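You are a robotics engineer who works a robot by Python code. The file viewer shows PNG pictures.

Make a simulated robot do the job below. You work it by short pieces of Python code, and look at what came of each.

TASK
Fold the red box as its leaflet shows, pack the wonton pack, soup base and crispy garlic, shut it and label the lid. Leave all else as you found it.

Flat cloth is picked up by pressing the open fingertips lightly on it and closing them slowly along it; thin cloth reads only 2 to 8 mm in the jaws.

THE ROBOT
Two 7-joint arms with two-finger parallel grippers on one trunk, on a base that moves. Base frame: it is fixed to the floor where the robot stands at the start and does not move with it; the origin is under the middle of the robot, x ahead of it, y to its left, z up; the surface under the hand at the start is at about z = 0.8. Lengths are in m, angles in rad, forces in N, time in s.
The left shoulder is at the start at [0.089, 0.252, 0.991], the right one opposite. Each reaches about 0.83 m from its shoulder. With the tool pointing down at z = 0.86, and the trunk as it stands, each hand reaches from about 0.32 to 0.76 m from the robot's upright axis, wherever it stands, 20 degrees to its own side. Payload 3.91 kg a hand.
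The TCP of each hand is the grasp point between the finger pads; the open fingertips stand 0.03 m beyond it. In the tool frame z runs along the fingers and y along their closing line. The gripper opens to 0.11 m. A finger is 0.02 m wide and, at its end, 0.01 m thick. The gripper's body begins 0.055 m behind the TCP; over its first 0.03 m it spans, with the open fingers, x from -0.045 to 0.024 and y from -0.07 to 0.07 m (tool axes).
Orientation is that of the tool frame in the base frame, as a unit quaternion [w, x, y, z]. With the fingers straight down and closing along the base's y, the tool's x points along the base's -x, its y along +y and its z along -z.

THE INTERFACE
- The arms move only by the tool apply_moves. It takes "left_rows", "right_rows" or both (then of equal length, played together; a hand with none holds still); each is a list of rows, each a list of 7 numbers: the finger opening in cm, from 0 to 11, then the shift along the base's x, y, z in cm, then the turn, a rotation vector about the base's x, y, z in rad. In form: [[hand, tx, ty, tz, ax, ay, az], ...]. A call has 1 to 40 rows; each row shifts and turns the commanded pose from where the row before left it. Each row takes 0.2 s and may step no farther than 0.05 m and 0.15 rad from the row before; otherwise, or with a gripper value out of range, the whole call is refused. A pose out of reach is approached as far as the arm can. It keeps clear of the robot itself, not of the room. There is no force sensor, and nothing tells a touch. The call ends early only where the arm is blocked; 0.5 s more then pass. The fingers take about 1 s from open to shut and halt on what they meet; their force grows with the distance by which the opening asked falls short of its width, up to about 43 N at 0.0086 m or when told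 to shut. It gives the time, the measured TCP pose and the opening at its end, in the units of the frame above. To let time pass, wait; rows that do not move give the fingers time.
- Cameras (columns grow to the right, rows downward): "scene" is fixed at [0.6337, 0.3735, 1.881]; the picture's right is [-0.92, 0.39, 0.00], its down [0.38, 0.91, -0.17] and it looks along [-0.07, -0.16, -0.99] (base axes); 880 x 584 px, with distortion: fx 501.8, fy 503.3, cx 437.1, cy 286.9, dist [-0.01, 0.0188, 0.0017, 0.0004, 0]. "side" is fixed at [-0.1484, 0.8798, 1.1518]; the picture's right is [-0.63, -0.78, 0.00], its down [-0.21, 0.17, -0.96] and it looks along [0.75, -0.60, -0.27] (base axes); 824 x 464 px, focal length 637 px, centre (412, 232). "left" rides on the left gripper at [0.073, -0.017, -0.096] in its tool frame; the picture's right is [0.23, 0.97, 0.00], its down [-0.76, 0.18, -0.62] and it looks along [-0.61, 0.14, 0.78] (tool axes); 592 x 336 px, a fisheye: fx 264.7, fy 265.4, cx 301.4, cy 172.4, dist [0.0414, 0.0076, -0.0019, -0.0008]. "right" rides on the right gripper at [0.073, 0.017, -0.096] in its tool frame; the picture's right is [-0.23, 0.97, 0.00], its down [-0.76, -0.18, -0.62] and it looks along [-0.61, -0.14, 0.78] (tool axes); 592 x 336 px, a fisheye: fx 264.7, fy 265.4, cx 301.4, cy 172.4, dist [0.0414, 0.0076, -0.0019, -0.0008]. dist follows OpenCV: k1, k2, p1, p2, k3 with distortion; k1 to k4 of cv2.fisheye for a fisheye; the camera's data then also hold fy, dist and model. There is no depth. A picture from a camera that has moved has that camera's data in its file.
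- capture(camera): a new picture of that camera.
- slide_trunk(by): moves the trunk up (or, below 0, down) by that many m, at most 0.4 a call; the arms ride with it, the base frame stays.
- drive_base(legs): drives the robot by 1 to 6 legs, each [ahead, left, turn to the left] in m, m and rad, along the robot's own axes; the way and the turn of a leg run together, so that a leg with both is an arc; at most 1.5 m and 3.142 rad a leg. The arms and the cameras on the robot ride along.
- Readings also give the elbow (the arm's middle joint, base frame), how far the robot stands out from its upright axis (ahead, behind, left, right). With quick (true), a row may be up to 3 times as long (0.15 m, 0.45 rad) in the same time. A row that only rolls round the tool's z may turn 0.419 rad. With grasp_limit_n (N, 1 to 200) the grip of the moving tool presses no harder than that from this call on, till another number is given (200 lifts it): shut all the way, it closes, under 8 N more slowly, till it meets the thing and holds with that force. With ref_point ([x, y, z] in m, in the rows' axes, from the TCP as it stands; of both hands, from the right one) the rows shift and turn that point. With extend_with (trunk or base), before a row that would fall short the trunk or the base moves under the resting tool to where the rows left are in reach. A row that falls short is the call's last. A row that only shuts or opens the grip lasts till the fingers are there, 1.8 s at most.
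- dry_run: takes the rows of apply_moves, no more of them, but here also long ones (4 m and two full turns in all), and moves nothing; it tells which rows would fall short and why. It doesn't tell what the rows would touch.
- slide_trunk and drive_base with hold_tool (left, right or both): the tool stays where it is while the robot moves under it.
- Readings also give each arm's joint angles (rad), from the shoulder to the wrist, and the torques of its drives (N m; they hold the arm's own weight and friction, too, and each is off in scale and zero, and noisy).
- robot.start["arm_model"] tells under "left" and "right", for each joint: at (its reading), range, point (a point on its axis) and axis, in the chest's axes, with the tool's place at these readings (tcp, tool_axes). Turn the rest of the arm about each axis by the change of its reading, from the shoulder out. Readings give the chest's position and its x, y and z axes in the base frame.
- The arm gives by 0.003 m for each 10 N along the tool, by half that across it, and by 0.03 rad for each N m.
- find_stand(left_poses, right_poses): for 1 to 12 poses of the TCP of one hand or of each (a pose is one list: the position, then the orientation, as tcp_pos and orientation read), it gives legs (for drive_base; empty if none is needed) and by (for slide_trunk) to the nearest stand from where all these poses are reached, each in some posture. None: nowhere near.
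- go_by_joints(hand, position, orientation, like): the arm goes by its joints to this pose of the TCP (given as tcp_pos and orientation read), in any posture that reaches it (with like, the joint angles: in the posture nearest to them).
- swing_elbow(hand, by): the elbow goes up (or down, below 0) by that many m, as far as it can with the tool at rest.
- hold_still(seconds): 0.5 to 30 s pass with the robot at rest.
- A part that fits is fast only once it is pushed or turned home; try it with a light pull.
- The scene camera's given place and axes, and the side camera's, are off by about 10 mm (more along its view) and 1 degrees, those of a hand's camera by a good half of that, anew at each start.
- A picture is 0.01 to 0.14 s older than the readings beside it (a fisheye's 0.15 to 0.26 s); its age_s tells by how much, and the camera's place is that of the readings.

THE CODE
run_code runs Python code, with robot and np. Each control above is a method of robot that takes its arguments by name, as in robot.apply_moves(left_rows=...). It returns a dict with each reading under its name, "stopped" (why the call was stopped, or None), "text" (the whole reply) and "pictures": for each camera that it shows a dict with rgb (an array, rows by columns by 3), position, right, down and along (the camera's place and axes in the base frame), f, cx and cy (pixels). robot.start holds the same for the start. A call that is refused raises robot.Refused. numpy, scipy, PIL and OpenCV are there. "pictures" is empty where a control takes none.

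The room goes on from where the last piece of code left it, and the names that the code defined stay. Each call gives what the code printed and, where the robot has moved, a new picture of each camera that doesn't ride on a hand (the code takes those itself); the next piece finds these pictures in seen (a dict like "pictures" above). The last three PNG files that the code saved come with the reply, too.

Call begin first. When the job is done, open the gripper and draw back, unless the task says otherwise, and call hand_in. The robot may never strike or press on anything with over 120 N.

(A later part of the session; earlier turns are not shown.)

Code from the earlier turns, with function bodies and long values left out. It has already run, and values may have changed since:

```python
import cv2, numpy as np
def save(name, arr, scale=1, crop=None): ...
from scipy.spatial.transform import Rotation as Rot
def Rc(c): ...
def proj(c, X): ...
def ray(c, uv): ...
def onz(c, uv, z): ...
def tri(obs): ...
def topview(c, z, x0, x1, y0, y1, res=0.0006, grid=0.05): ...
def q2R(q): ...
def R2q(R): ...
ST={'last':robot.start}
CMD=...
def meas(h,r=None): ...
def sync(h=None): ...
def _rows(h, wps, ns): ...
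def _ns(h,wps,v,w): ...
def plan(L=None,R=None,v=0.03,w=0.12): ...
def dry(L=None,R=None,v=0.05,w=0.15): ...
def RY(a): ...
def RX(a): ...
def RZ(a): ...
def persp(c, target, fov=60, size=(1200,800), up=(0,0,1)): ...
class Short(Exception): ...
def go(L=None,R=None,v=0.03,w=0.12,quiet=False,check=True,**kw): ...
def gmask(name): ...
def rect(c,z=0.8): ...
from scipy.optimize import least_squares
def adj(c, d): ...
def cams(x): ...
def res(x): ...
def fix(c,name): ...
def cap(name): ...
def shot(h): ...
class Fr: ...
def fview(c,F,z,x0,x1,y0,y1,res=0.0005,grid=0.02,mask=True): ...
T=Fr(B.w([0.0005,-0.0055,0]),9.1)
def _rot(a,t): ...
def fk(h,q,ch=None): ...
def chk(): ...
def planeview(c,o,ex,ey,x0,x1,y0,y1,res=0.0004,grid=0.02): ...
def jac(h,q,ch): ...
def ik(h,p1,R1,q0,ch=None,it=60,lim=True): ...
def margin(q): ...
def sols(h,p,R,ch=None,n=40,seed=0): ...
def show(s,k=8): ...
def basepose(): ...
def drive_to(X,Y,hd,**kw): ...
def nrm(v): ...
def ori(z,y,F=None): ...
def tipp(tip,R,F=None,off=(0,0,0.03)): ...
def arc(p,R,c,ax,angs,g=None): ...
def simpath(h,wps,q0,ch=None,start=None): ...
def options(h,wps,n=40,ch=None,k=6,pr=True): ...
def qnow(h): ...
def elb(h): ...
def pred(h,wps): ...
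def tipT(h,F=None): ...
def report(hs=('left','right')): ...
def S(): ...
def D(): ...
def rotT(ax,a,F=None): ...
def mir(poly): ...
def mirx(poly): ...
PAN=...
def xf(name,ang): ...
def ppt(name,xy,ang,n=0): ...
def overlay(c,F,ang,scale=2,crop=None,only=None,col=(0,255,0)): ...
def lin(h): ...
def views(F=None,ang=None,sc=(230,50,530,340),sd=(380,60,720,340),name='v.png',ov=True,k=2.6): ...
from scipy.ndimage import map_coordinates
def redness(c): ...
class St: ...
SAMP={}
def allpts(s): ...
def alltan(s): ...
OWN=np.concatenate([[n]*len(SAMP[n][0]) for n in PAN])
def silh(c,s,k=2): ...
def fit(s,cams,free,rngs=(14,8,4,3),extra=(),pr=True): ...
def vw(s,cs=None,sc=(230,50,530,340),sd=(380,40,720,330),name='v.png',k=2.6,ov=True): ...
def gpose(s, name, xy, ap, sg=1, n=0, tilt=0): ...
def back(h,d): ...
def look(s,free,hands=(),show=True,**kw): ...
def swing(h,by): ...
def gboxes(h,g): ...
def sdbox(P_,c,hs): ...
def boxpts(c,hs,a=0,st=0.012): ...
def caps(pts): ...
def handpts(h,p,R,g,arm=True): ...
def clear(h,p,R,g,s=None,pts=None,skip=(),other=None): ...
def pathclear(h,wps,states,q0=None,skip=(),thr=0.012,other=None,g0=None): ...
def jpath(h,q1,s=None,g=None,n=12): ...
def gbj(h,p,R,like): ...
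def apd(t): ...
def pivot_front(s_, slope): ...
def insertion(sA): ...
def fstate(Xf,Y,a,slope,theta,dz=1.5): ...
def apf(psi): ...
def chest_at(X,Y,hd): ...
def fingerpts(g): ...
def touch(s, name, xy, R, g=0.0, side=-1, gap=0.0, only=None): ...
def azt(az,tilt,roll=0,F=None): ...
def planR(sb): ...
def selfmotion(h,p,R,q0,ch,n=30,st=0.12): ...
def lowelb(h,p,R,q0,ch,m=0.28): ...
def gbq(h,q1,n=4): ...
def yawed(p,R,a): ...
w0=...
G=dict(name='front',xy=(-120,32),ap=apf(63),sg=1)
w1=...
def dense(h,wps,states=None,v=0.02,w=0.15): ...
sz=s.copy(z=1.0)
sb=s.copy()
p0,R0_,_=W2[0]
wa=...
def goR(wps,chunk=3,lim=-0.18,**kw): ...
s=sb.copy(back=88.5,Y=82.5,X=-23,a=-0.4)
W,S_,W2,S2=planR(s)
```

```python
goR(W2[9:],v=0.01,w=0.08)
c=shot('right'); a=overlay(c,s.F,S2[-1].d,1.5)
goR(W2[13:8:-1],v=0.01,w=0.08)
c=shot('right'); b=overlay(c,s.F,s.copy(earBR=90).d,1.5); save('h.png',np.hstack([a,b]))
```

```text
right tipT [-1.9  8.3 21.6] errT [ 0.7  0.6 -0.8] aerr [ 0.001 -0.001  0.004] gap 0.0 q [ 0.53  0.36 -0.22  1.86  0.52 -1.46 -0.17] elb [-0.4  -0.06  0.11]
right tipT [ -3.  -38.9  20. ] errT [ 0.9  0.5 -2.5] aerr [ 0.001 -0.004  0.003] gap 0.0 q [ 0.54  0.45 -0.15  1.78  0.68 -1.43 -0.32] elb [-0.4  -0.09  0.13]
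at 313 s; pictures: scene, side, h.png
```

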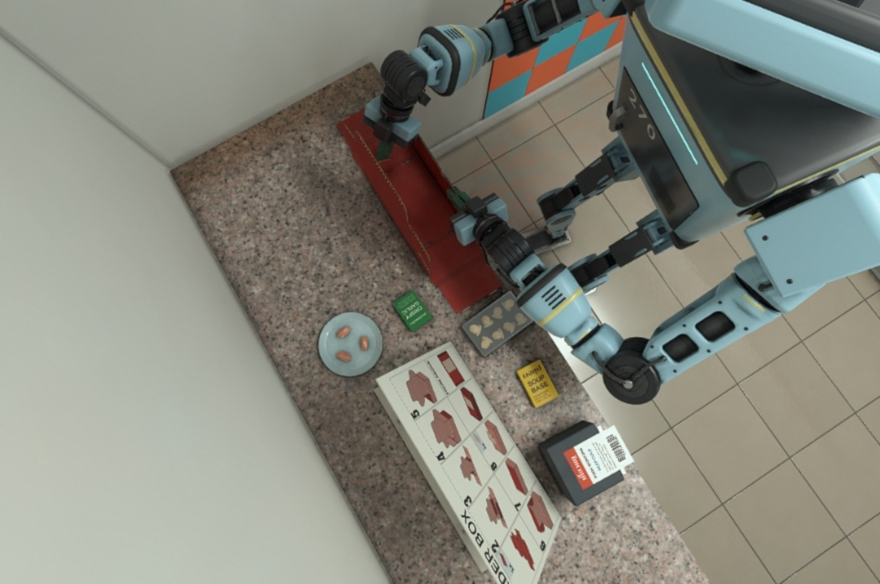

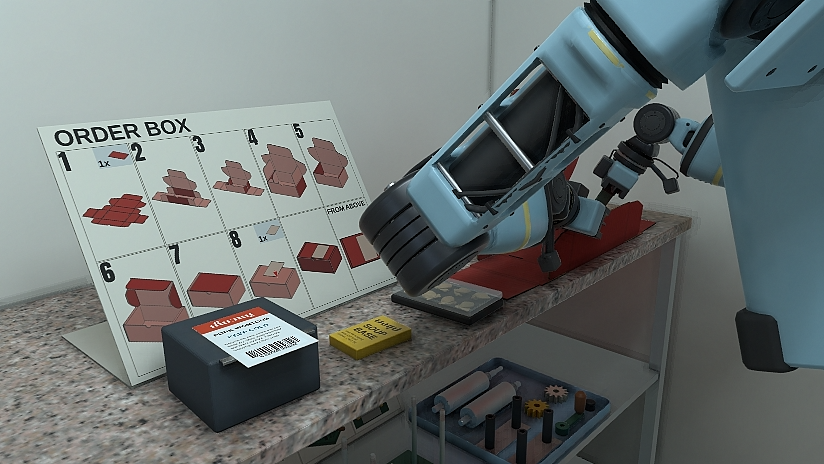

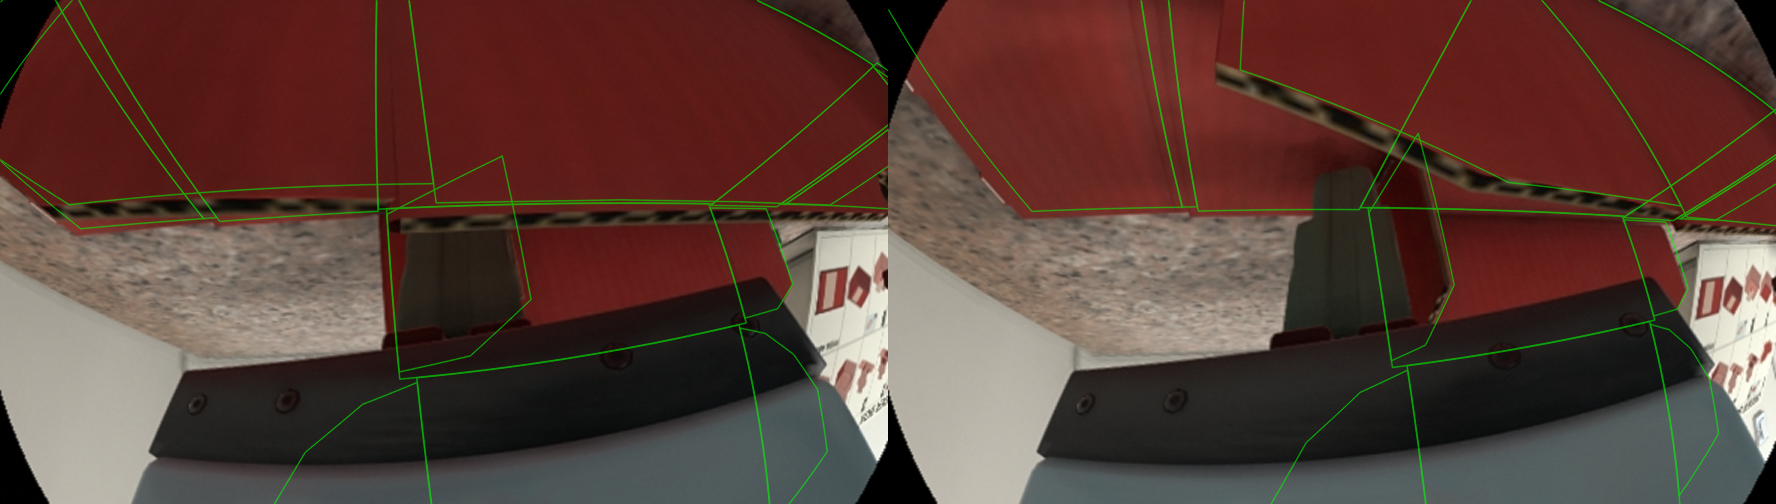

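```python
# free (cut) edges: samples not on a hinge line
def _free():
    out=[]
    for n in PAN:
        pts=SAMP[n][0]; fr=np.ones(len(pts),bool)
        for m in PAN:
            par,hp,ax,poly=PAN[m]
            if par is None or (m!=n and par!=n): continue
            ax=np.abs(ax[:2]); d=np.abs((pts-np.array(hp))@np.array([ax[1],ax[0]])); al=pts@ax; pa=np.array(poly)@ax
            on=np.abs((np.array(poly)-np.array(hp))@np.array([ax[1],ax[0]]))<0.5
            fr&=~((d<0.6)&(al>=pa[on].min()-1)&(al<=pa[on].max()+1))
        out.append(fr)
    return np.concatenate(out)
FREE=_free()
def visible(c,s,P_):
    vis=np.ones(len(P_),bool); F=s.F
    for n in PAN:
        M,t=xf(n,s.d); Mw=F.R.as_matrix()@M; tw=F.w(t)
        o=(c['position']-tw)@Mw; q=(P_-tw)@Mw
        with np.errstate(divide='ignore',invalid='ignore'): k=o[2]/(o[2]-q[:,2])
        cand=np.where((k>0)&(k<1)&(np.abs(q[:,2])>0.002)&(OWN!=n))[0]; poly=np.float32(PAN[n][3])
        for i in cand:
            x=(o+(q[i]-o)*k[i])*1000
            if cv2.pointPolygonTest(poly,(float(x[0]),float(x[1])),True)>-2: vis[i]=False
    return vis
def fit(s,cams,free,rngs=(12,7,4,3),extra=(),pr=True):
    s=s.copy(); s0=s.copy()
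    for rg in rngs:
        obs=[]; P_=allpts(s); Pt=alltan(s)
        for c in cams:
            uv=proj(c,P_); t=proj(c,Pt)-uv; t/=np.linalg.norm(t,axis=1,keepdims=True)+1e-9; nv=np.stack([t[:,1],-t[:,0]],1)
            m=silh(c,s); g=lambda q:map_coordinates(m,[(q[:,1]+0.5)*2,(q[:,0]+0.5)*2],order=0,cval=1)
            a,b=g(uv+2*nv),g(uv-2*nv); H_,W_=c['rgb'].shape[:2]
            inb=(uv[:,0]>3)&(uv[:,0]<W_-4)&(uv[:,1]>3)&(uv[:,1]<H_-4)&visible(c,s,P_)
            dist=np.linalg.norm(P_-c['position'],axis=1); inb&=dist>0.06
            nv[a>b]*=-1
            rr=int(rg*(2 if c['name'] in('left','right') else 1)); ds=np.arange(-rr-3,rr+3.01,0.25)
            for mode in (0,1):
                idx=np.where(inb&((a!=b) if mode==0 else ((a==b)&FREE&(T.l(P_)[:,2]>0.01))))[0]
                if not len(idx): continue
                pxmm=c['f']/dist[idx]/1000; Q=uv[idx,None]+ds[None,:,None]*nv[idx,None]; ar=np.arange(len(idx))
                pf=map_coordinates(redness(c),[Q[...,1],Q[...,0]],order=1,mode='nearest')
                if mode==0:
                    gr=pf[:,:-12]-pf[:,12:]; dd=ds[6:-6]
                    j=np.argmax(gr*np.exp(-0.5*(dd/(1.2*rr))**2),1); q=Q[ar,np.minimum(j+16,len(ds)-1)]
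                    oc=np.stack([map_coordinates(c['rgb'][...,k].astype(float),[q[:,1],q[:,0]],order=1,mode='nearest') for k in range(3)],-1)
                    robotc=(oc[:,2]>oc[:,0]+14)|((oc[:,1]>oc[:,0]+10)&(oc.sum(1)<260))|(oc.sum(1)<130)&(np.abs(oc[:,0]-oc[:,2])<8)
                    good=(gr[ar,j]>0.22)&(pf[ar,j]>1.0)&~robotc
                else:
                    wd=int(np.clip(np.median(pxmm)*2.6*4*0.5+8,8,24)); gr=np.minimum(pf[:,:-2*wd],pf[:,2*wd:])-pf[:,wd:-wd]; dd=ds[wd:-wd]
                    if gr.shape[1]<1: continue
                    j=np.argmax(gr*np.exp(-0.5*(dd/(1.2*rr))**2),1); good=(gr[ar,j]>0.1)&(np.minimum(pf[ar,j],pf[ar,j+2*wd])>1.05)
                obs.append((c,idx[good],uv[idx[good]]+dd[j[good],None]*nv[idx[good]],nv[idx[good]],np.sqrt(0.6**2+(pxmm[good]*(1.2 if mode==0 else 0.7))**2)))
        def f(x):
            ss=s.copy(**dict(zip(free,x))); P2=allpts(ss)
            r=[((proj(c,P2[i])-q)*nv).sum(1)/sg for c,i,q,nv,sg in obs]
            r+=[(proj(c,ss.pt(n,xy))-np.array(q))*1.5 for c,n,xy,q in extra]
            r.append((x-np.array([s0.d[k] for k in free]))/30)
            return np.concatenate(r)
        so=least_squares(f,[s.d[k]+1e-3 for k in free],loss='cauchy',f_scale=max(1,rg/4),max_nfev=12,x_scale=1.0)
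        s=s.copy(**dict(zip(free,so.x)))
    if pr:
        sd=np.sqrt(np.diag(np.linalg.inv(so.jac.T@so.jac)))
        print('fit',' '.join('%s=%.1f(%.1f)'%(k,s.d[k],e) for k,e in zip(free,sd)),'n',[len(o[1]) for o in obs],'med',round(float(np.median(np.abs(so.fun))),2))
    return s
s=look(s.copy(earBR=90,back=91,Y=80),['X','Y','a','back','earBR','front'],['right','left'],show=False)
W,S_,W2,S2=planR(s)
pr_,Rr=lin('right')
wa=[(pr_+T.R.apply([-0.005,-0.015,0.0]),Rr,0),(pr_+T.R.apply([-0.01,-0.02,0.08]),Rr,0),(W[0][0]+[0,0,0.07],W[0][1],0),W[0]]
pathclear('right',*dense('right',wa+W[1:],[s]*4+S_[1:]),skip=[(f,'earFR') for f in 'fF'],other=handpts('left',*lin('left'),0.3),thr=0.02)
```

```text
fit X=-23.2(0.1) Y=77.7(0.4) a=-0.7(0.1) back=90.2(0.1) earBR=92.0(0.6) front=86.1(0.4) n [138, 61, 115, 1, 74, 6, 57, 0] med 0.62
right margin 0.25 qend [ 0.46  0.4  -0.16  2.    0.5  -1.55 -0.07] elb [-0.42 -0.07  0.11] minY -0.12 | close: f-/earBR 5@29, rail/front 8@0, f+/earBR 9@28, rail/earFR 10@0, F+/front 13@26, f-/outR 16@0, f+/outR 16@0, c+/front 17@26, f+/table 17@0, f-/table 17@0, F-/earBR 18@30, c+/earFR 19@26
at 313 s; pictures: scene, side
```

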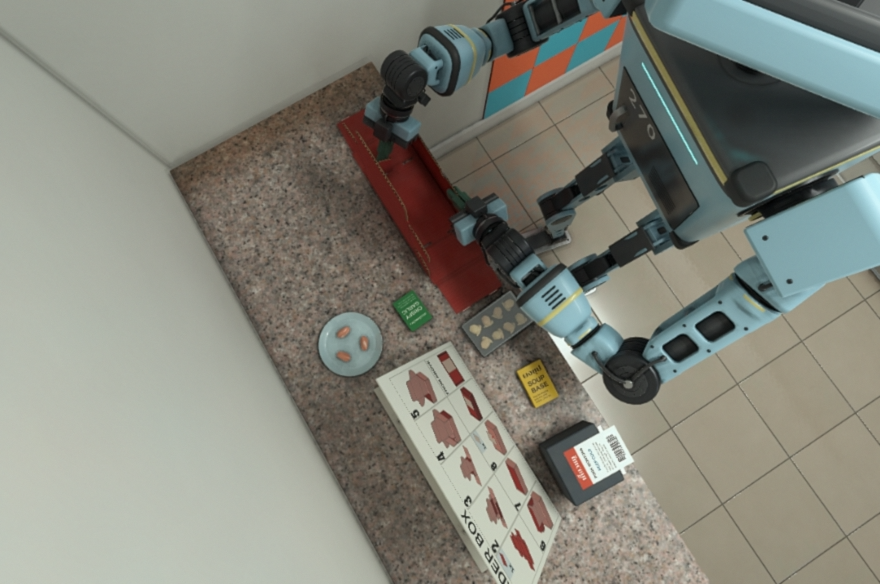

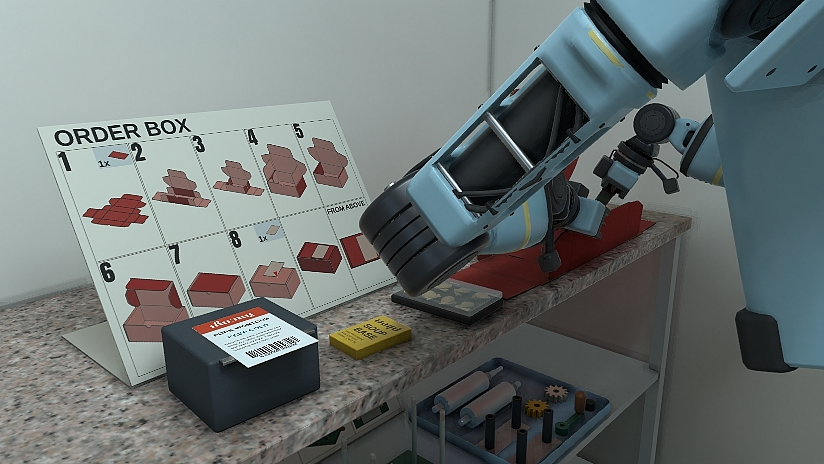

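```python
F=s.F
Rf=lambda a:azt(np.interp(a,[0,50,136],[10,15,62]),27,0,F)
W=[touch(s,'earFR',(-95,-146),Rf(0),gap=0.012)+(0,)]; S_=[s]
for a in list(range(0,131,10))+[136]:
    x=s.copy(earFR=a); W.append(touch(x,'earFR',(-95,-144),Rf(a))+(0,)); S_.append(x)
wa[2]=(W[0][0]+[0,0,0.07],W[0][1],0); wa[3]=W[0]
pathclear('right',*dense('right',wa+W[1:],[s]*4+S_[1:]),skip=[(f,'earFR') for f in 'fF'],other=handpts('left',*lin('left'),0.3),thr=0.014)
goR(wa,v=0.02); sync('right')
goR(W[1:],v=0.01,w=0.08)
goR(W[13:8:-1],v=0.01,w=0.08)
Rv=azt(40,25,0,F)
goR([(CMD['right']['p']+T.R.apply([0,-0.01,0.09]),None,0),(tipp([-0.01,-0.03,0.13],Rv),Rv,11)],v=0.02)
s=look(s.copy(earFR=92),['X','Y','a','back','earBR','earFR','front'],['right'])
```

```text
right margin 0.23 qend [ 0.61  0.57 -0.26  1.8   1.01 -1.59 -0.81] elb [-0.39 -0.13  0.15] minY -0.13 | close: rail/front 8@0, f-/earBR 9@27, rail/earFR 10@0
right tipT [-115.2  -66.9   28.5] errT [ 1.   0.3 -1. ] aerr [0.001 0.003 0.003] gap 0.0 q [ 0.2   0.49  0.05  2.16  0.59 -1.53 -0.08] elb [-0.5  -0.09  0.12]
right tipT [-52.2   1.2  33.3] errT [-2.  -1.1 -0.6] aerr [ 0.005 -0.007 -0.004] gap 0.0 q [ 0.6   0.57 -0.26  1.81  1.01 -1.58 -0.81] elb [-0.4  -0.12  0.15]
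right tipT [-51.7 -45.4  33.7] errT [-1.7 -2.1 -0.3] aerr [ 0.004 -0.002 -0.001] gap 0.0 q [ 0.46  0.55 -0.11  1.92  0.79 -1.52 -0.38] elb [-0.43 -0.11  0.14]
right tipT [-10.9 -29.8 130.7] errT [-1.   0.2  0.7] aerr [-0.001 -0.001 -0.003] gap 0.1097 q [ 0.8   0.58 -0.23  1.87  0.95 -1.74 -0.36] elb [-0.35 -0.14  0.18]
fit X=-21.8(0.2) Y=78.1(0.3) a=-0.6(0.1) back=90.5(0.1) earBR=93.9(0.8) earFR=89.5(0.8) front=85.8(0.4) n [144, 54, 98, 6, 71, 23] med 0.72
at 334 s; pictures: scene, side, v.png, h.png
```

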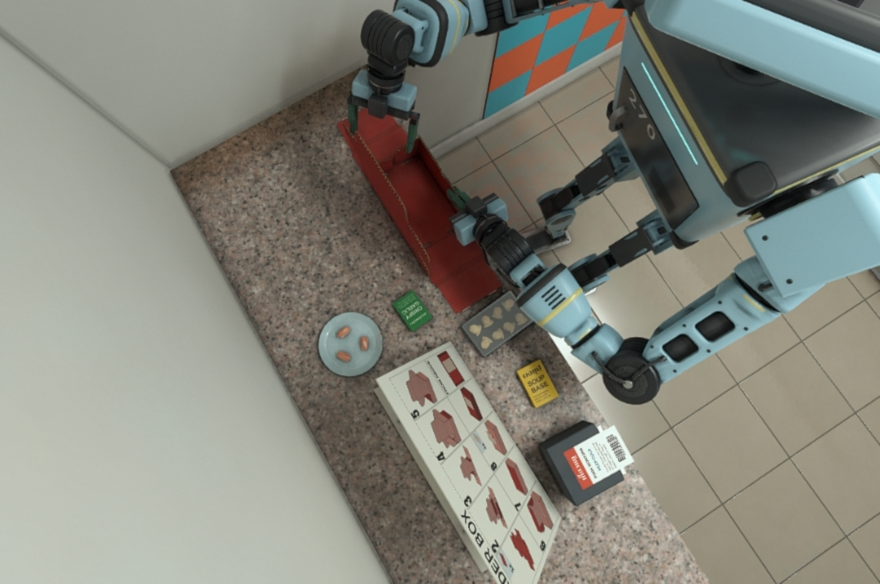

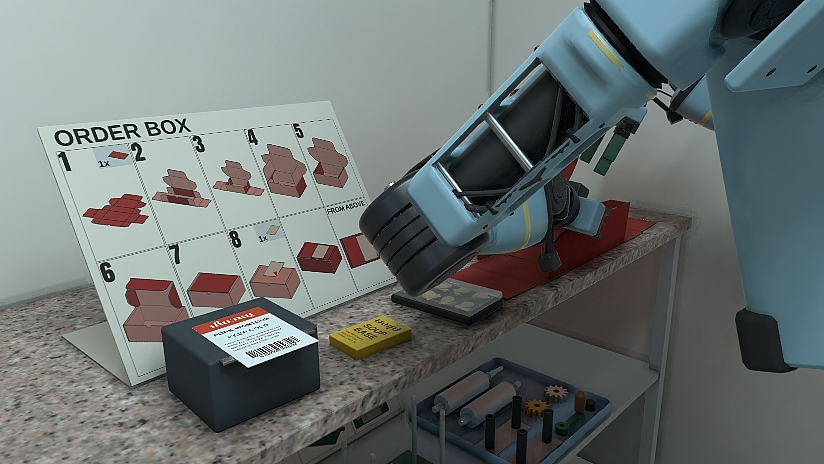

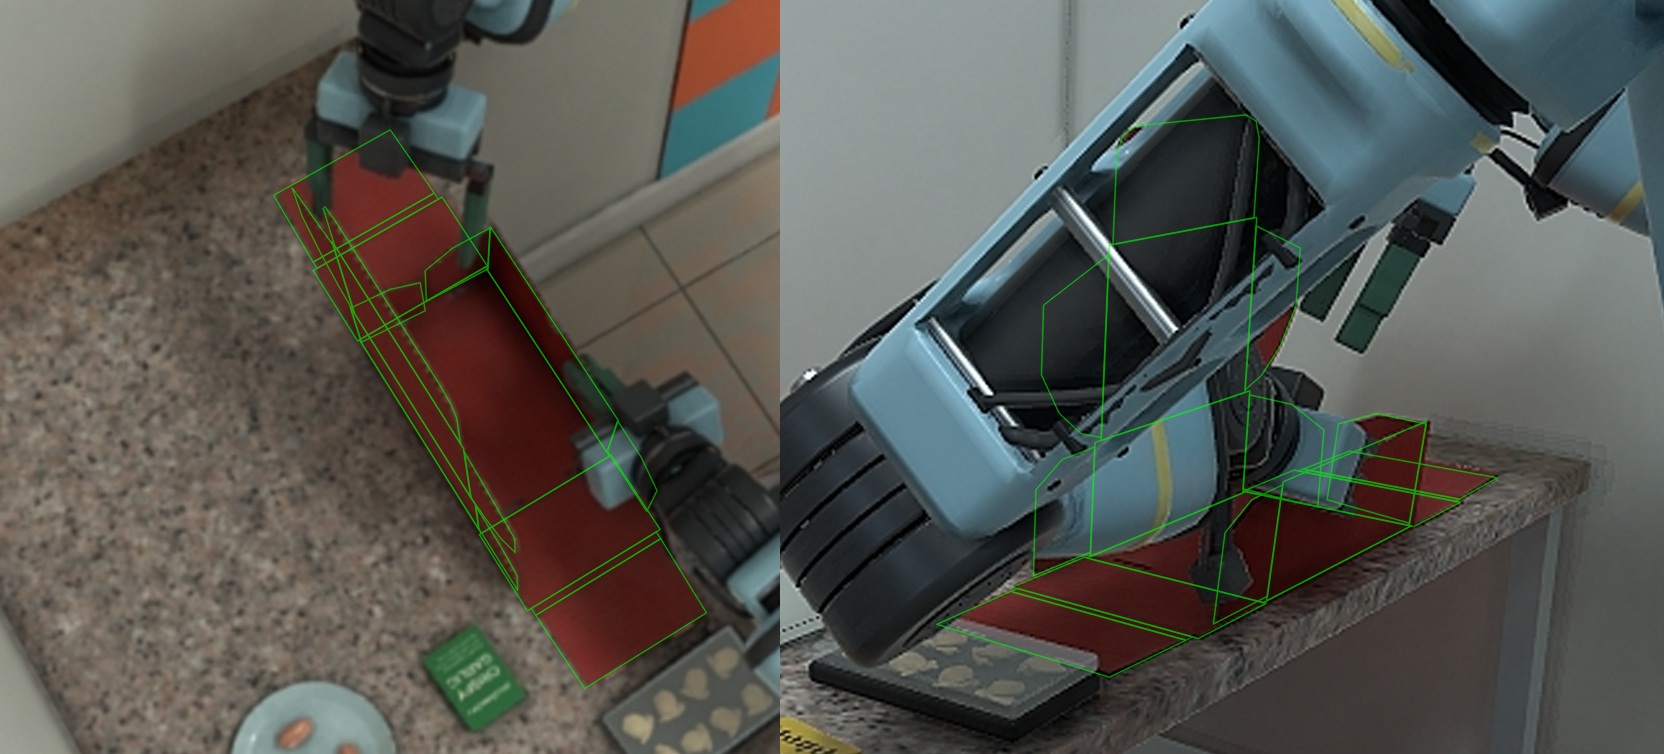

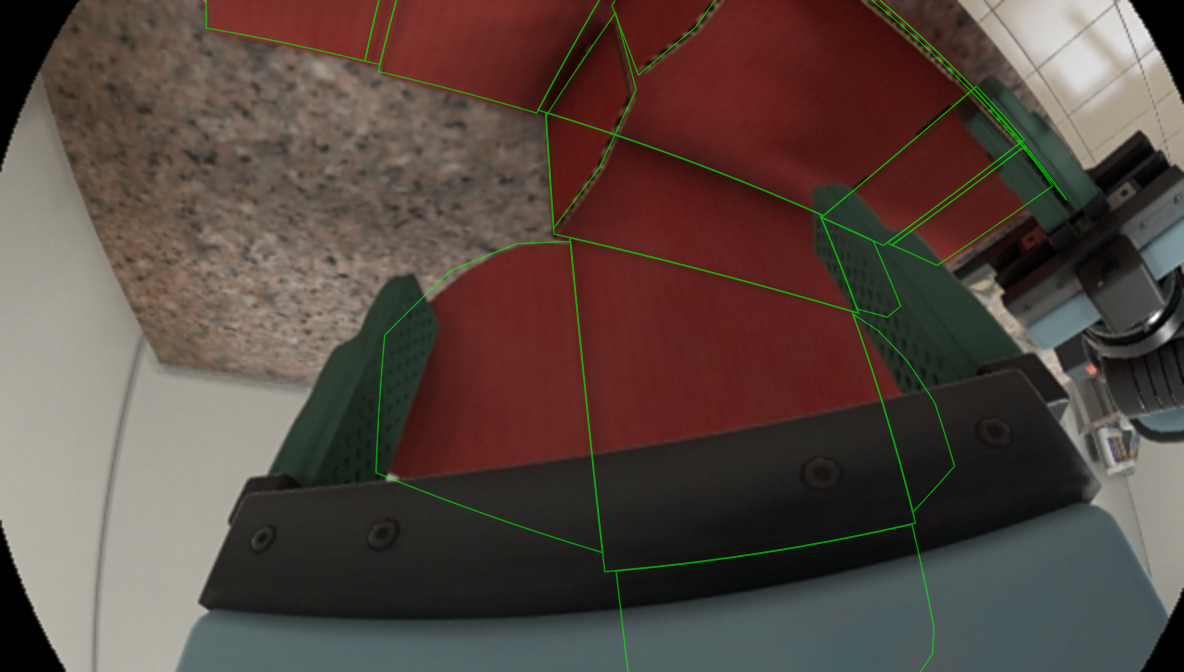

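```python
GR=dict(name='front',xy=(-105,-35),ap=apf(-15),sg=-1)
p,R=gpose(s,**GR); print('cam dir',np.round(T.R.inv().apply(R.apply([1,0,0])),2))
Rr=CMD['right']['R']
wr=[(tipp([-0.07,0.0,0.14],Rr),Rr,4),(p-R.apply([0,0,0.07]),R,4),(p,R,4)]
pathclear('right',*dense('right',wr,s),skip=[(f,'front') for f in 'fF'],other=handpts('left',*lin('left'),0.3),thr=0.02)
def planL(sb):
    F=sb.F; W2=[];S2=[]
    Rb=lambda a:azt(np.interp(a,[0,15,70,137],[-85,-80,-40,-40]),np.interp(a,[0,30,80,134],[34,34,28,26]),0,F)
    W2+=[touch(sb,'earBL',(85,153),Rb(0),gap=0.012)+(0,)]; S2+=[sb]
    for a in list(range(0,131,10))+[137]:
        x=sb.copy(earBL=a); W2.append(touch(x,'earBL',(85,153-min(a,40)/8),Rb(a))+(0,)); S2.append(x)
    s2=sb.copy(earBL=92)
    Rf=lambda a:azt(np.interp(a,[0,50,138],[-45,-50,-80]),27,0,F)
    W=[touch(s2,'earFL',(-95,148),Rf(0),gap=0.012)+(0,)]; S_=[s2]
    for a in list(range(0,131,10))+[138]:
        x=s2.copy(earFL=a); W.append(touch(x,'earFL',(-95,146),Rf(a))+(0,)); S_.append(x)
    return W,S_,W2,S2
s2=s.copy(Y=60)
W,S_,W2,S2=planL(s2); oth=handpts('right',*gpose(s2,**GR),0.3)
Rl=CMD['left']['R']; F=s2.F
wl=[(back('left',0.06),Rl,3),(back('left',0.06)+[0,0,0.07],Rl,3)]
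R1=azt(-60,25,0,F); R2=azt(-80,24,0,F)
wl2=[(tipp([-0.03,0.27,0.13],R1),R1,0),(tipp([0.04,0.262,0.06],R2),R2,0),(W2[0][0]+T.R.apply([0.012,0.03,0.02]),azt(-85,26,0,F),0),W2[0]]
q=pathclear('left',*dense('left',wl+wl2+W2[1:],[s]*2+[s2]*4+S2[1:]),skip=[(f,'earBL') for f in 'fF']+[(f,n) for f in 'fFc' for n in('front',)],other=oth,thr=0.02)
pathclear('left',W,S_,q,skip=[(f,'earFL') for f in 'fF'],other=oth,thr=0.02)
```

```text
cam dir [ 0.01 -0.97 -0.26]
right margin 0.15 qend [ 0.71  0.63 -0.53  1.94  0.98 -1.71 -1.01] elb [-0.38 -0.14  0.17] minY -0.16 | close: 
left margin 0.40 qend [ 1.15  0.   -1.24  1.41  0.5  -1.35  0.7 ] elb [-0.15  0.49  0.2 ] minY 0.49 | close: rail/front 9@33, blk/wingL 10@24, rail/earFL 11@33, rail/wingL 13@38, f+/garlic 13@22, F+/earFL 13@0, f+/earFL 13@2, f-/outL 14@27, f+/outL 14@26, f-/base 15@34, f+/base 15@35, f-/garlic 15@22, f+/table 16@27, f-/table 16@27
left margin 0.46 qend [ 1.23  0.14 -1.32  1.54  0.9  -1.2   0.05] elb [-0.12  0.53  0.22] minY 0.53 | close: f+/earBL 9@11, F+/earBL 9@13, f-/earBL 17@11
at 334 s; pictures: none, as the robot has not moved
```

```python
goR(wr[:2],v=0.02); sync('right')
goR([gpose(s,**GR)+(3,)],v=0.012)
go(L=[(None,None,3)],quiet=True)
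go(R=[(None,None,0)])
go(L=wl,v=0.02)
s2=s.copy(Y=60,X=-23,a=0,z=0.3,front=87)
goR([gpose(s2,**GR)+(0,)],v=0.006)
s=look(s2.copy(z=0),['X','Y','a','back','earBR','earFR','front'],['right','left'],show=False)
W,S_,W2,S2=planL(s); F=s.F
wl2=[(tipp([-0.03,0.27,0.13],R1),R1,0),(tipp([0.04,0.262,0.06],R2),R2,0),(W2[0][0]+T.R.apply([0.012,0.03,0.02]),azt(-85,26,0,F),0),W2[0]]
go(L=wl2,v=0.02); 
s=look(s,['X','Y','a','back','earBL'],['left'],show=False); save('h.png',overlay(ST['cams'][2],s.F,s.d,1.5))
```

```text
elbow -0.18 -> -0.14
right tipT [-98.   25.8 107.4] errT [-2.8 -0.1 -1.2] aerr [ 0.005 -0.001 -0.005] gap 0.0406 q [ 0.75  0.62 -0.37  2.04  1.07 -1.92 -0.98] elb [-0.36 -0.14  0.17]
right tipT [-89.7  41.7  42.1] errT [ 0.5 -2.   1.1] aerr [-0.004  0.005 -0.002] gap 0.0306 q [ 0.72  0.63 -0.52  1.94  0.98 -1.72 -1.01] elb [-0.37 -0.14  0.17]
right tipT [-90.   42.7  41.8] errT [ 0.3 -1.1  0.8] aerr [-0.004  0.004  0.007] gap 0.0025 q [ 0.72  0.63 -0.52  1.94  0.98 -1.73 -1.01] elb [-0.37 -0.14  0.17]
left tipT [-93.5 167.6 153.3] errT [ 0.  -0.8 -0.1] aerr [-0.006  0.001 -0.004] gap 0.0297 q [ 1.12  0.54 -1.23  2.04  1.03 -0.65 -0.16] elb [-0.15  0.66  0.21]
right tipT [-88.   24.8  40.9] errT [ 2.1 -0.2 -0.5] aerr [-0.002 -0.003  0.004] gap 0.0023 q [ 0.72  0.66 -0.5   1.92  1.02 -1.73 -1.06] elb [-0.38 -0.15  0.18]
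fit X=-22.0(0.2) Y=60.6(0.2) a=-0.0(0.1) back=89.9(0.1) earBR=94.1(0.6) earFR=89.7(0.8) front=86.7(0.3) n [151, 66, 135, 22, 45, 16, 76, 5] med 0.55
left tipT [ 74.5 212.5  20.3] errT [ 1.9 -0.9 -0.9] aerr [-0.005  0.002  0.002] gap 0.0 q [ 1.25  0.3  -1.19  1.28  1.24 -1.01 -0.54] elb [-0.11  0.59  0.23]
fit X=-22.2(0.2) Y=59.9(0.3) a=-0.0(0.1) back=89.8(0.1) earBL=-1.2(0.8) n [148, 62, 153, 25, 79, 3] med 0.55
at 352 s; pictures: scene, side, h.png
```

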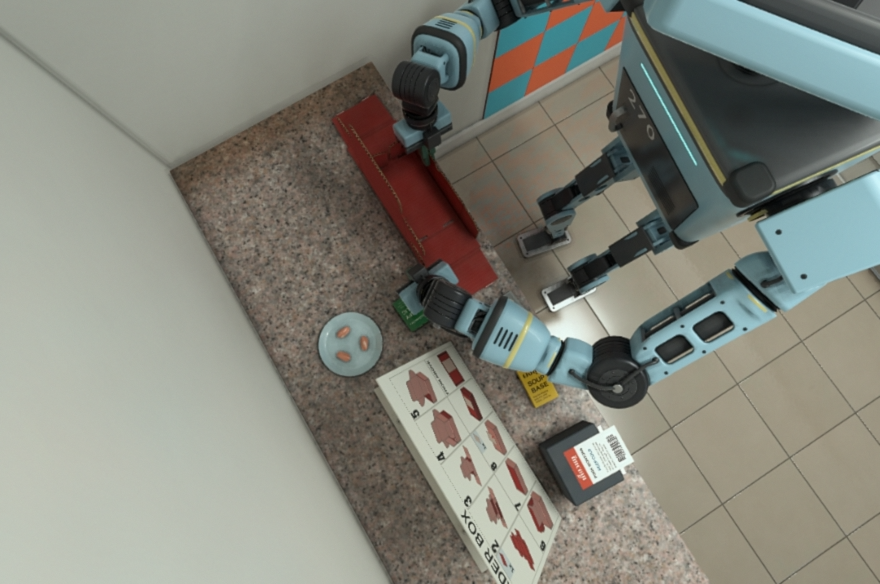

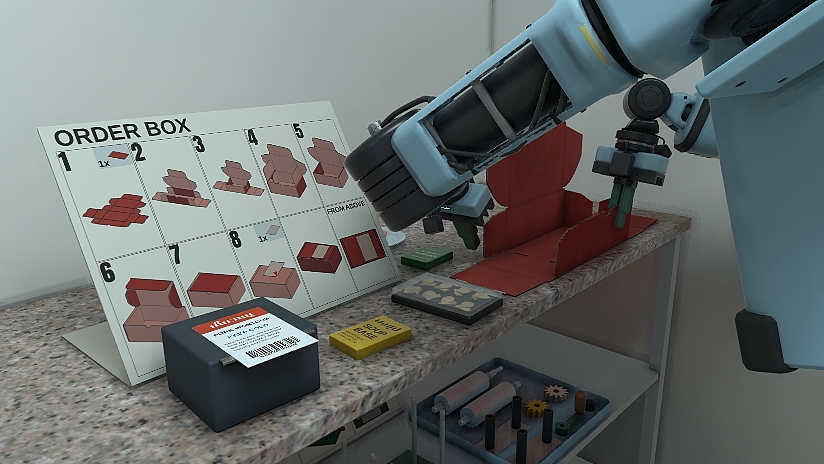

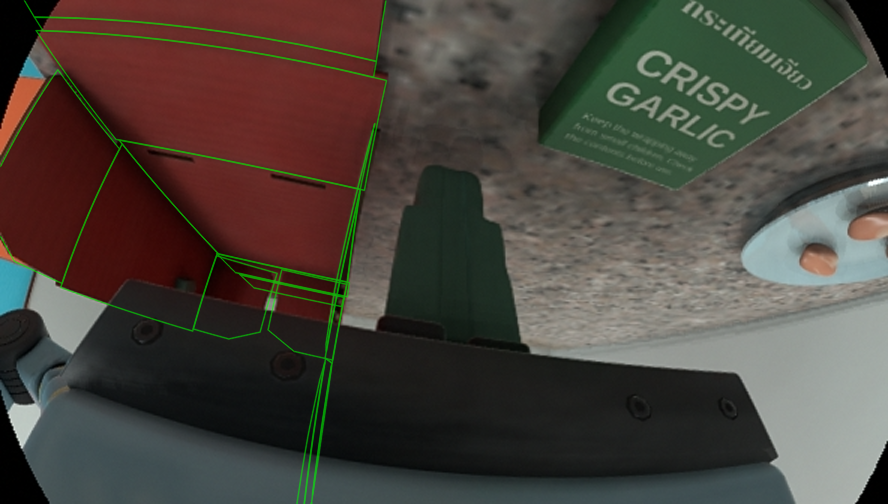

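```python
s=s.copy(earBL=0); sync('left')
W,S_,W2,S2=planL(s)
go(L=W2[1:],v=0.01,w=0.08)
go(L=W2[13:8:-1],v=0.01,w=0.08,quiet=True)
pl,Rl=lin('left')
wa=[(pl+T.R.apply([-0.003,0.015,0.0]),Rl,0),(pl+T.R.apply([-0.01,0.02,0.08]),Rl,0),(W[0][0]+[0,0,0.07],W[0][1],0),W[0]]
go(L=wa,v=0.02); sync('left')
go(L=W[1:],v=0.01,w=0.08)
go(L=W[13:8:-1],v=0.01,w=0.08,quiet=True)
Rv=azt(-70,20,0,s.F)
go(L=[(CMD['left']['p']+T.R.apply([0,0.012,0.09]),None,0),(tipp([-0.05,0.22,0.14],Rv),Rv,9)],v=0.02)
s=look(s.copy(earFL=92,earBL=92),['X','Y','a','back','earBL','earFL','earBR','earFR','front'],['left','right'])
```

```text
left tipT [  1.4 129.7  21.9] errT [ 0.  -0.7  0.6] aerr [-0.002  0.003 -0.005] gap 0.0 q [ 1.13  0.   -1.22  1.43  0.48 -1.37  0.7 ] elb [-0.15  0.49  0.19]
left tipT [-115.3  206.5   31.7] errT [ 0.7 -1.5  2.1] aerr [-0.     0.003 -0.003] gap 0.0 q [ 1.    0.25 -1.34  2.    0.4  -1.54  0.86] elb [-0.17  0.58  0.16]
left tipT [-47.5 133.6  33.8] errT [-0.8 -0.1  0.3] aerr [ 0.002 -0.005 -0.003] gap 0.0 q [ 1.23  0.14 -1.32  1.56  0.88 -1.2   0.07] elb [-0.13  0.53  0.22]
left tipT [-51.4 219.4 141. ] errT [-1.5 -0.5  1. ] aerr [-0.001 -0.003 -0.004] gap 0.09 q [ 1.33  0.3  -1.18  1.91  1.   -1.59  0.34] elb [-0.1   0.59  0.26]
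fit X=-22.7(0.2) Y=60.6(0.2) a=-0.0(0.1) back=88.1(0.1) earBL=87.8(1.0) earFL=88.6(0.8) earBR=93.5(0.6) earFR=89.7(0.8) front=86.7(0.3) n [166, 74, 146, 17, 83, 16, 42, 17] med 0.58
at 370 s; pictures: scene, side, v.png, h.png
```

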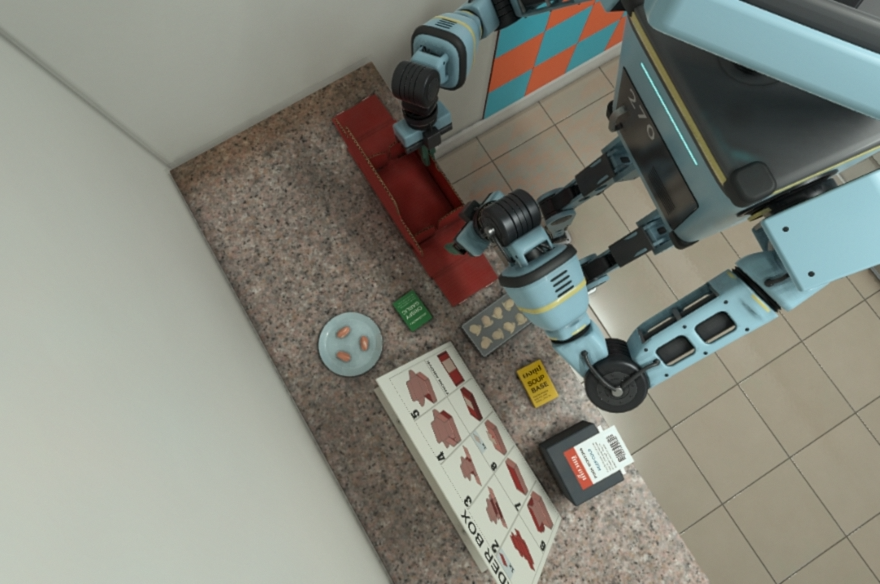

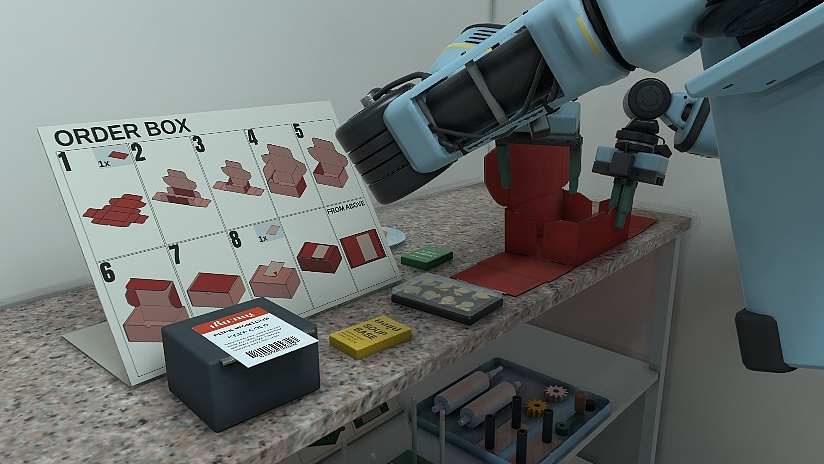

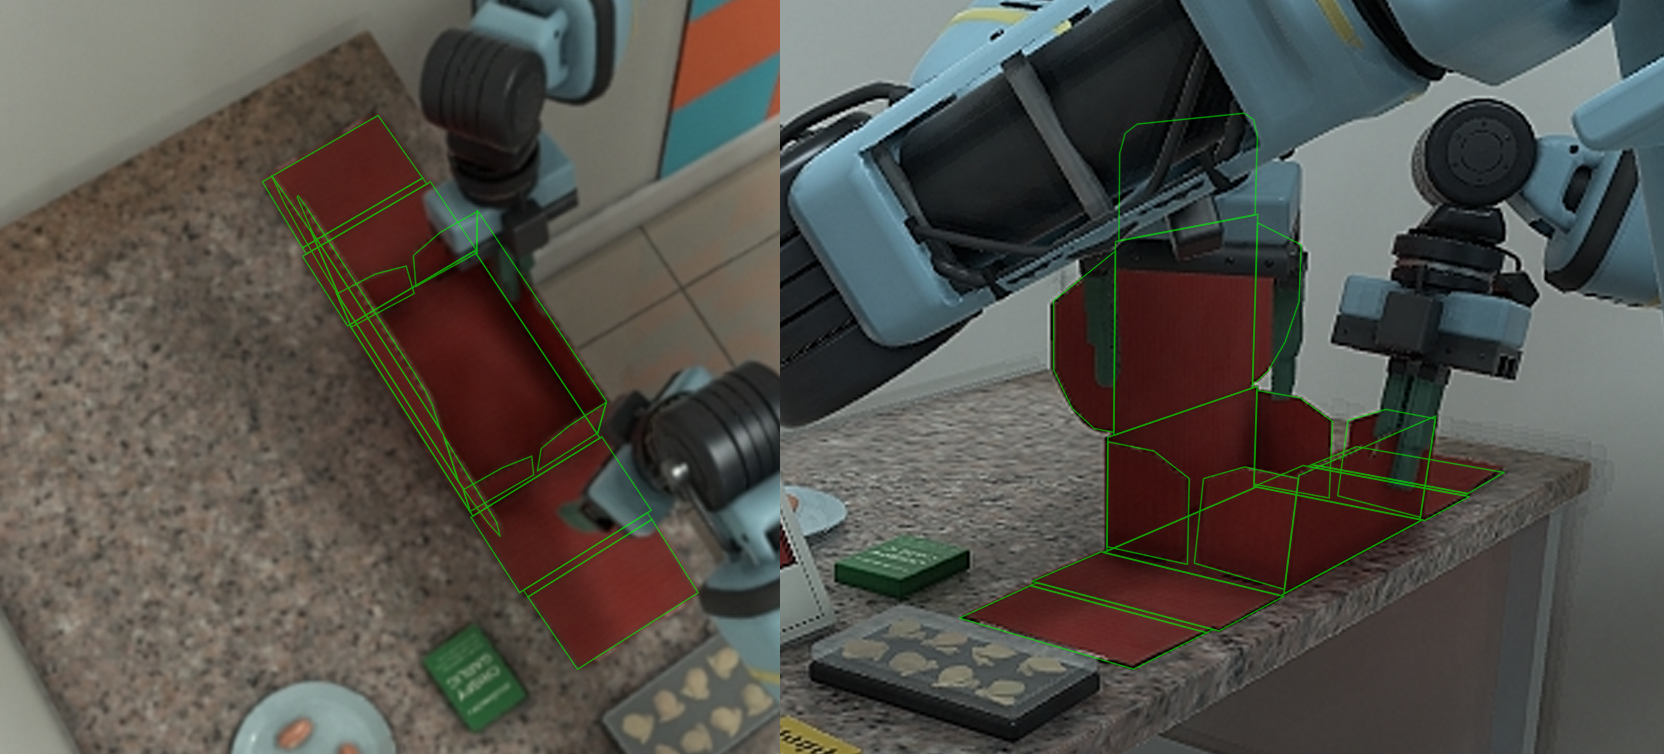

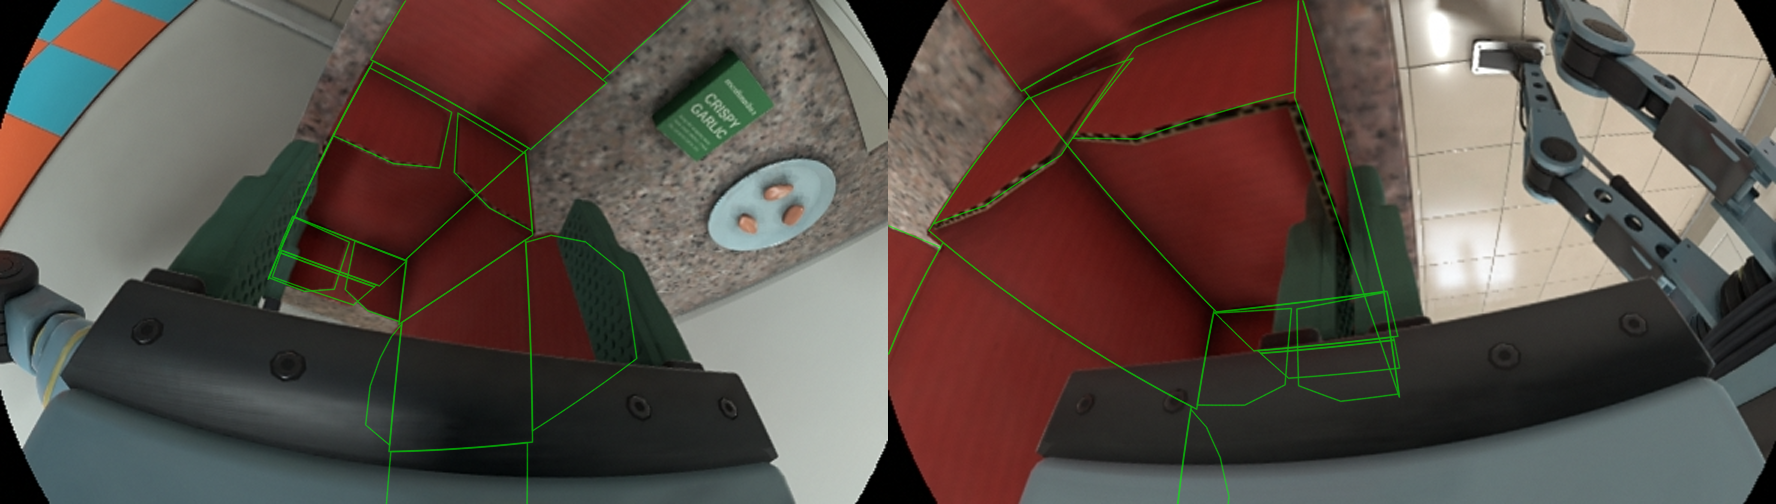

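```python
sO=s.copy(X=-78,Y=62,a=0,z=0.3,front=87)
def raise_path(sb,side,az0,az1,tl0,tl1,r=232,x0=-45,x1=-30):
    sg=1 if side=='L' else -1; F=sb.F; W=[];S_=[]
    for al in (0,6,14,24,36,48,60,72,82,90):
        x=sb.copy(**{'out'+side:al}); k=al/90
        R=azt(az0+(az1-az0)*k,tl0+(tl1-tl0)*k,0,F)
        W.append(touch(x,'in'+side,(x0+(x1-x0)*min(1,al/24),sg*r),R)+(0,)); S_.append(x)
    return W,S_
W,S_=raise_path(sO,'L',-40,-30,68,60,x0=-50,x1=-35)
p,R,_=W[0]; print(np.round(T.l(p+R.apply([0,0,0.03])),3))
wa=[(CMD['left']['p']+T.R.apply([-0.06,0.06,0]),None,0),(p+T.R.apply([-0.04,0.02,0.09]),R,0),(p+T.R.apply([-0.04,0.02,-0.008]),R,0),(p+[0,0,-0.008],R,0)]
oth=handpts('right',*gpose(sO,**GR),0.3)
wd,sd_=dense('left',wa+W,[sO]*4+S_)
pathclear('left',wd,sd_,skip=[(f,'inL') for f in 'fF'],other=oth,thr=0.02)
pathclear('right',[gpose(sO,**GR)+(0,)],sO,skip=[(f,'front') for f in 'fF'])
```

```text
[-0.128  0.294 -0.022]
left margin 0.02 qend [ 0.68  0.12 -1.28  2.16 -0.45 -1.52  0.9 ] elb [-0.26  0.55  0.11] minY 0.55 | close: f+/table 4@21, f-/table 8@21
right margin 0.29 qend [ 0.56  0.75 -0.45  2.11  1.03 -1.7  -0.99] elb [-0.42 -0.17  0.18] minY -0.17 | close:
at 370 s; pictures: none, as the robot has not moved
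```

```python
go(L=[(CMD['left']['p']+T.R.apply([-0.03,0.04,0]),None,0)],R=None)
go(R=[(None,None,3)],quiet=True)
drive_to(-0.54,0.31,-10,hold_tool='both'); report()
s=look(s,['X','Y','a','back','front'],['right'],show=False)
goR([gpose(s,**GR)+(3,)]); go(R=[(None,None,0)],quiet=True)
goR([gpose(sO,**GR)+(0,)],v=0.008)
s=look(sO.copy(z=0),['X','Y','a','back','front'],['left','right'],show=False)
W,S_=raise_path(s,'L',-40,-30,68,60,x0=-52,x1=-35)
p,R,_=W[0]
wa=[(p+T.R.apply([-0.035,0.0,0.09]),R,0),(p+T.R.apply([-0.035,0.01,-0.008]),R,0),(p+[0,0,-0.008],R,0)]
wd,sd_=dense('left',wa+W,[s]*3+S_)
pathclear('left',wd,sd_,skip=[(f,'inL') for f in 'fF'],other=handpts('right',*lin('right'),0.3),thr=0.02)
go(L=wa,v=0.02)
s=look(s,['X','Y','a'],['left'])
```

```text
left tipT [-81.5 259.1 140.3] errT [-1.7 -0.8  0.3] aerr [-0.003 -0.006  0.003] gap 0.0017 q [ 1.28  0.41 -1.16  2.1   1.   -1.62  0.41] elb [-0.11  0.63  0.25]
None (array([-0.538,  0.306]), np.float64(-9.6))
left tipT [-80.4 259.5 139.9] errT [0. 0. 0.] aerr [0. 0. 0.] gap 0.0001 q [ 1.32  0.44 -1.11  1.91  1.06 -1.56  0.22] elb [-0.17  0.62  0.26]
right tipT [-88.4  24.6  43. ] errT [0. 0. 0.] aerr [0. 0. 0.] gap 0.0304 q [ 0.9   0.53 -0.58  1.66  0.98 -1.72 -1.13] elb [-0.38 -0.13  0.18]
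fit X=-22.7(0.2) Y=59.9(0.2) a=-0.1(0.1) back=88.5(0.1) front=86.7(0.2) n [177, 75, 149, 22, 72, 22] med 0.58
right tipT [-89.8  24.4  41.4] errT [ 0.4 -0.7  0.3] aerr [ 0.002  0.004 -0.002] gap 0.0304 q [ 0.89  0.53 -0.57  1.66  0.98 -1.72 -1.12] elb [-0.39 -0.13  0.18]
right tipT [-144.6   25.6   40. ] errT [ 0.4 -1.3 -1.4] aerr [-0.003 -0.004 -0.005] gap 0.0022 q [ 0.75  0.63 -0.54  1.89  1.   -1.72 -1.03] elb [-0.43 -0.15  0.18]
fit X=-78.0(0.2) Y=61.2(0.2) a=-0.4(0.1) back=88.3(0.1) front=86.9(0.3) n [160, 64, 159, 26, 71, 14, 37, 17] med 0.62
left margin 0.19 qend [ 0.73  0.17 -1.13  2.09 -0.3  -1.39  0.84] elb [-0.31  0.55  0.12] minY 0.55 | close: f+/table 3@15, f-/table 8@15
left tipT [-127.2  293.2  -28.4] errT [ 1.3 -0.3  0.4] aerr [ 0.003  0.004 -0.005] gap 0.0001 q [ 0.36  0.58 -1.01  1.92 -0.67 -0.54  1.14] elb [-0.4   0.71  0.12]
fit X=-78.1(0.2) Y=62.6(0.3) a=-0.4(0.1) n [169, 67, 139, 28, 42, 5] med 0.63
at 383 s; pictures: scene, side, v.png, h.png
```

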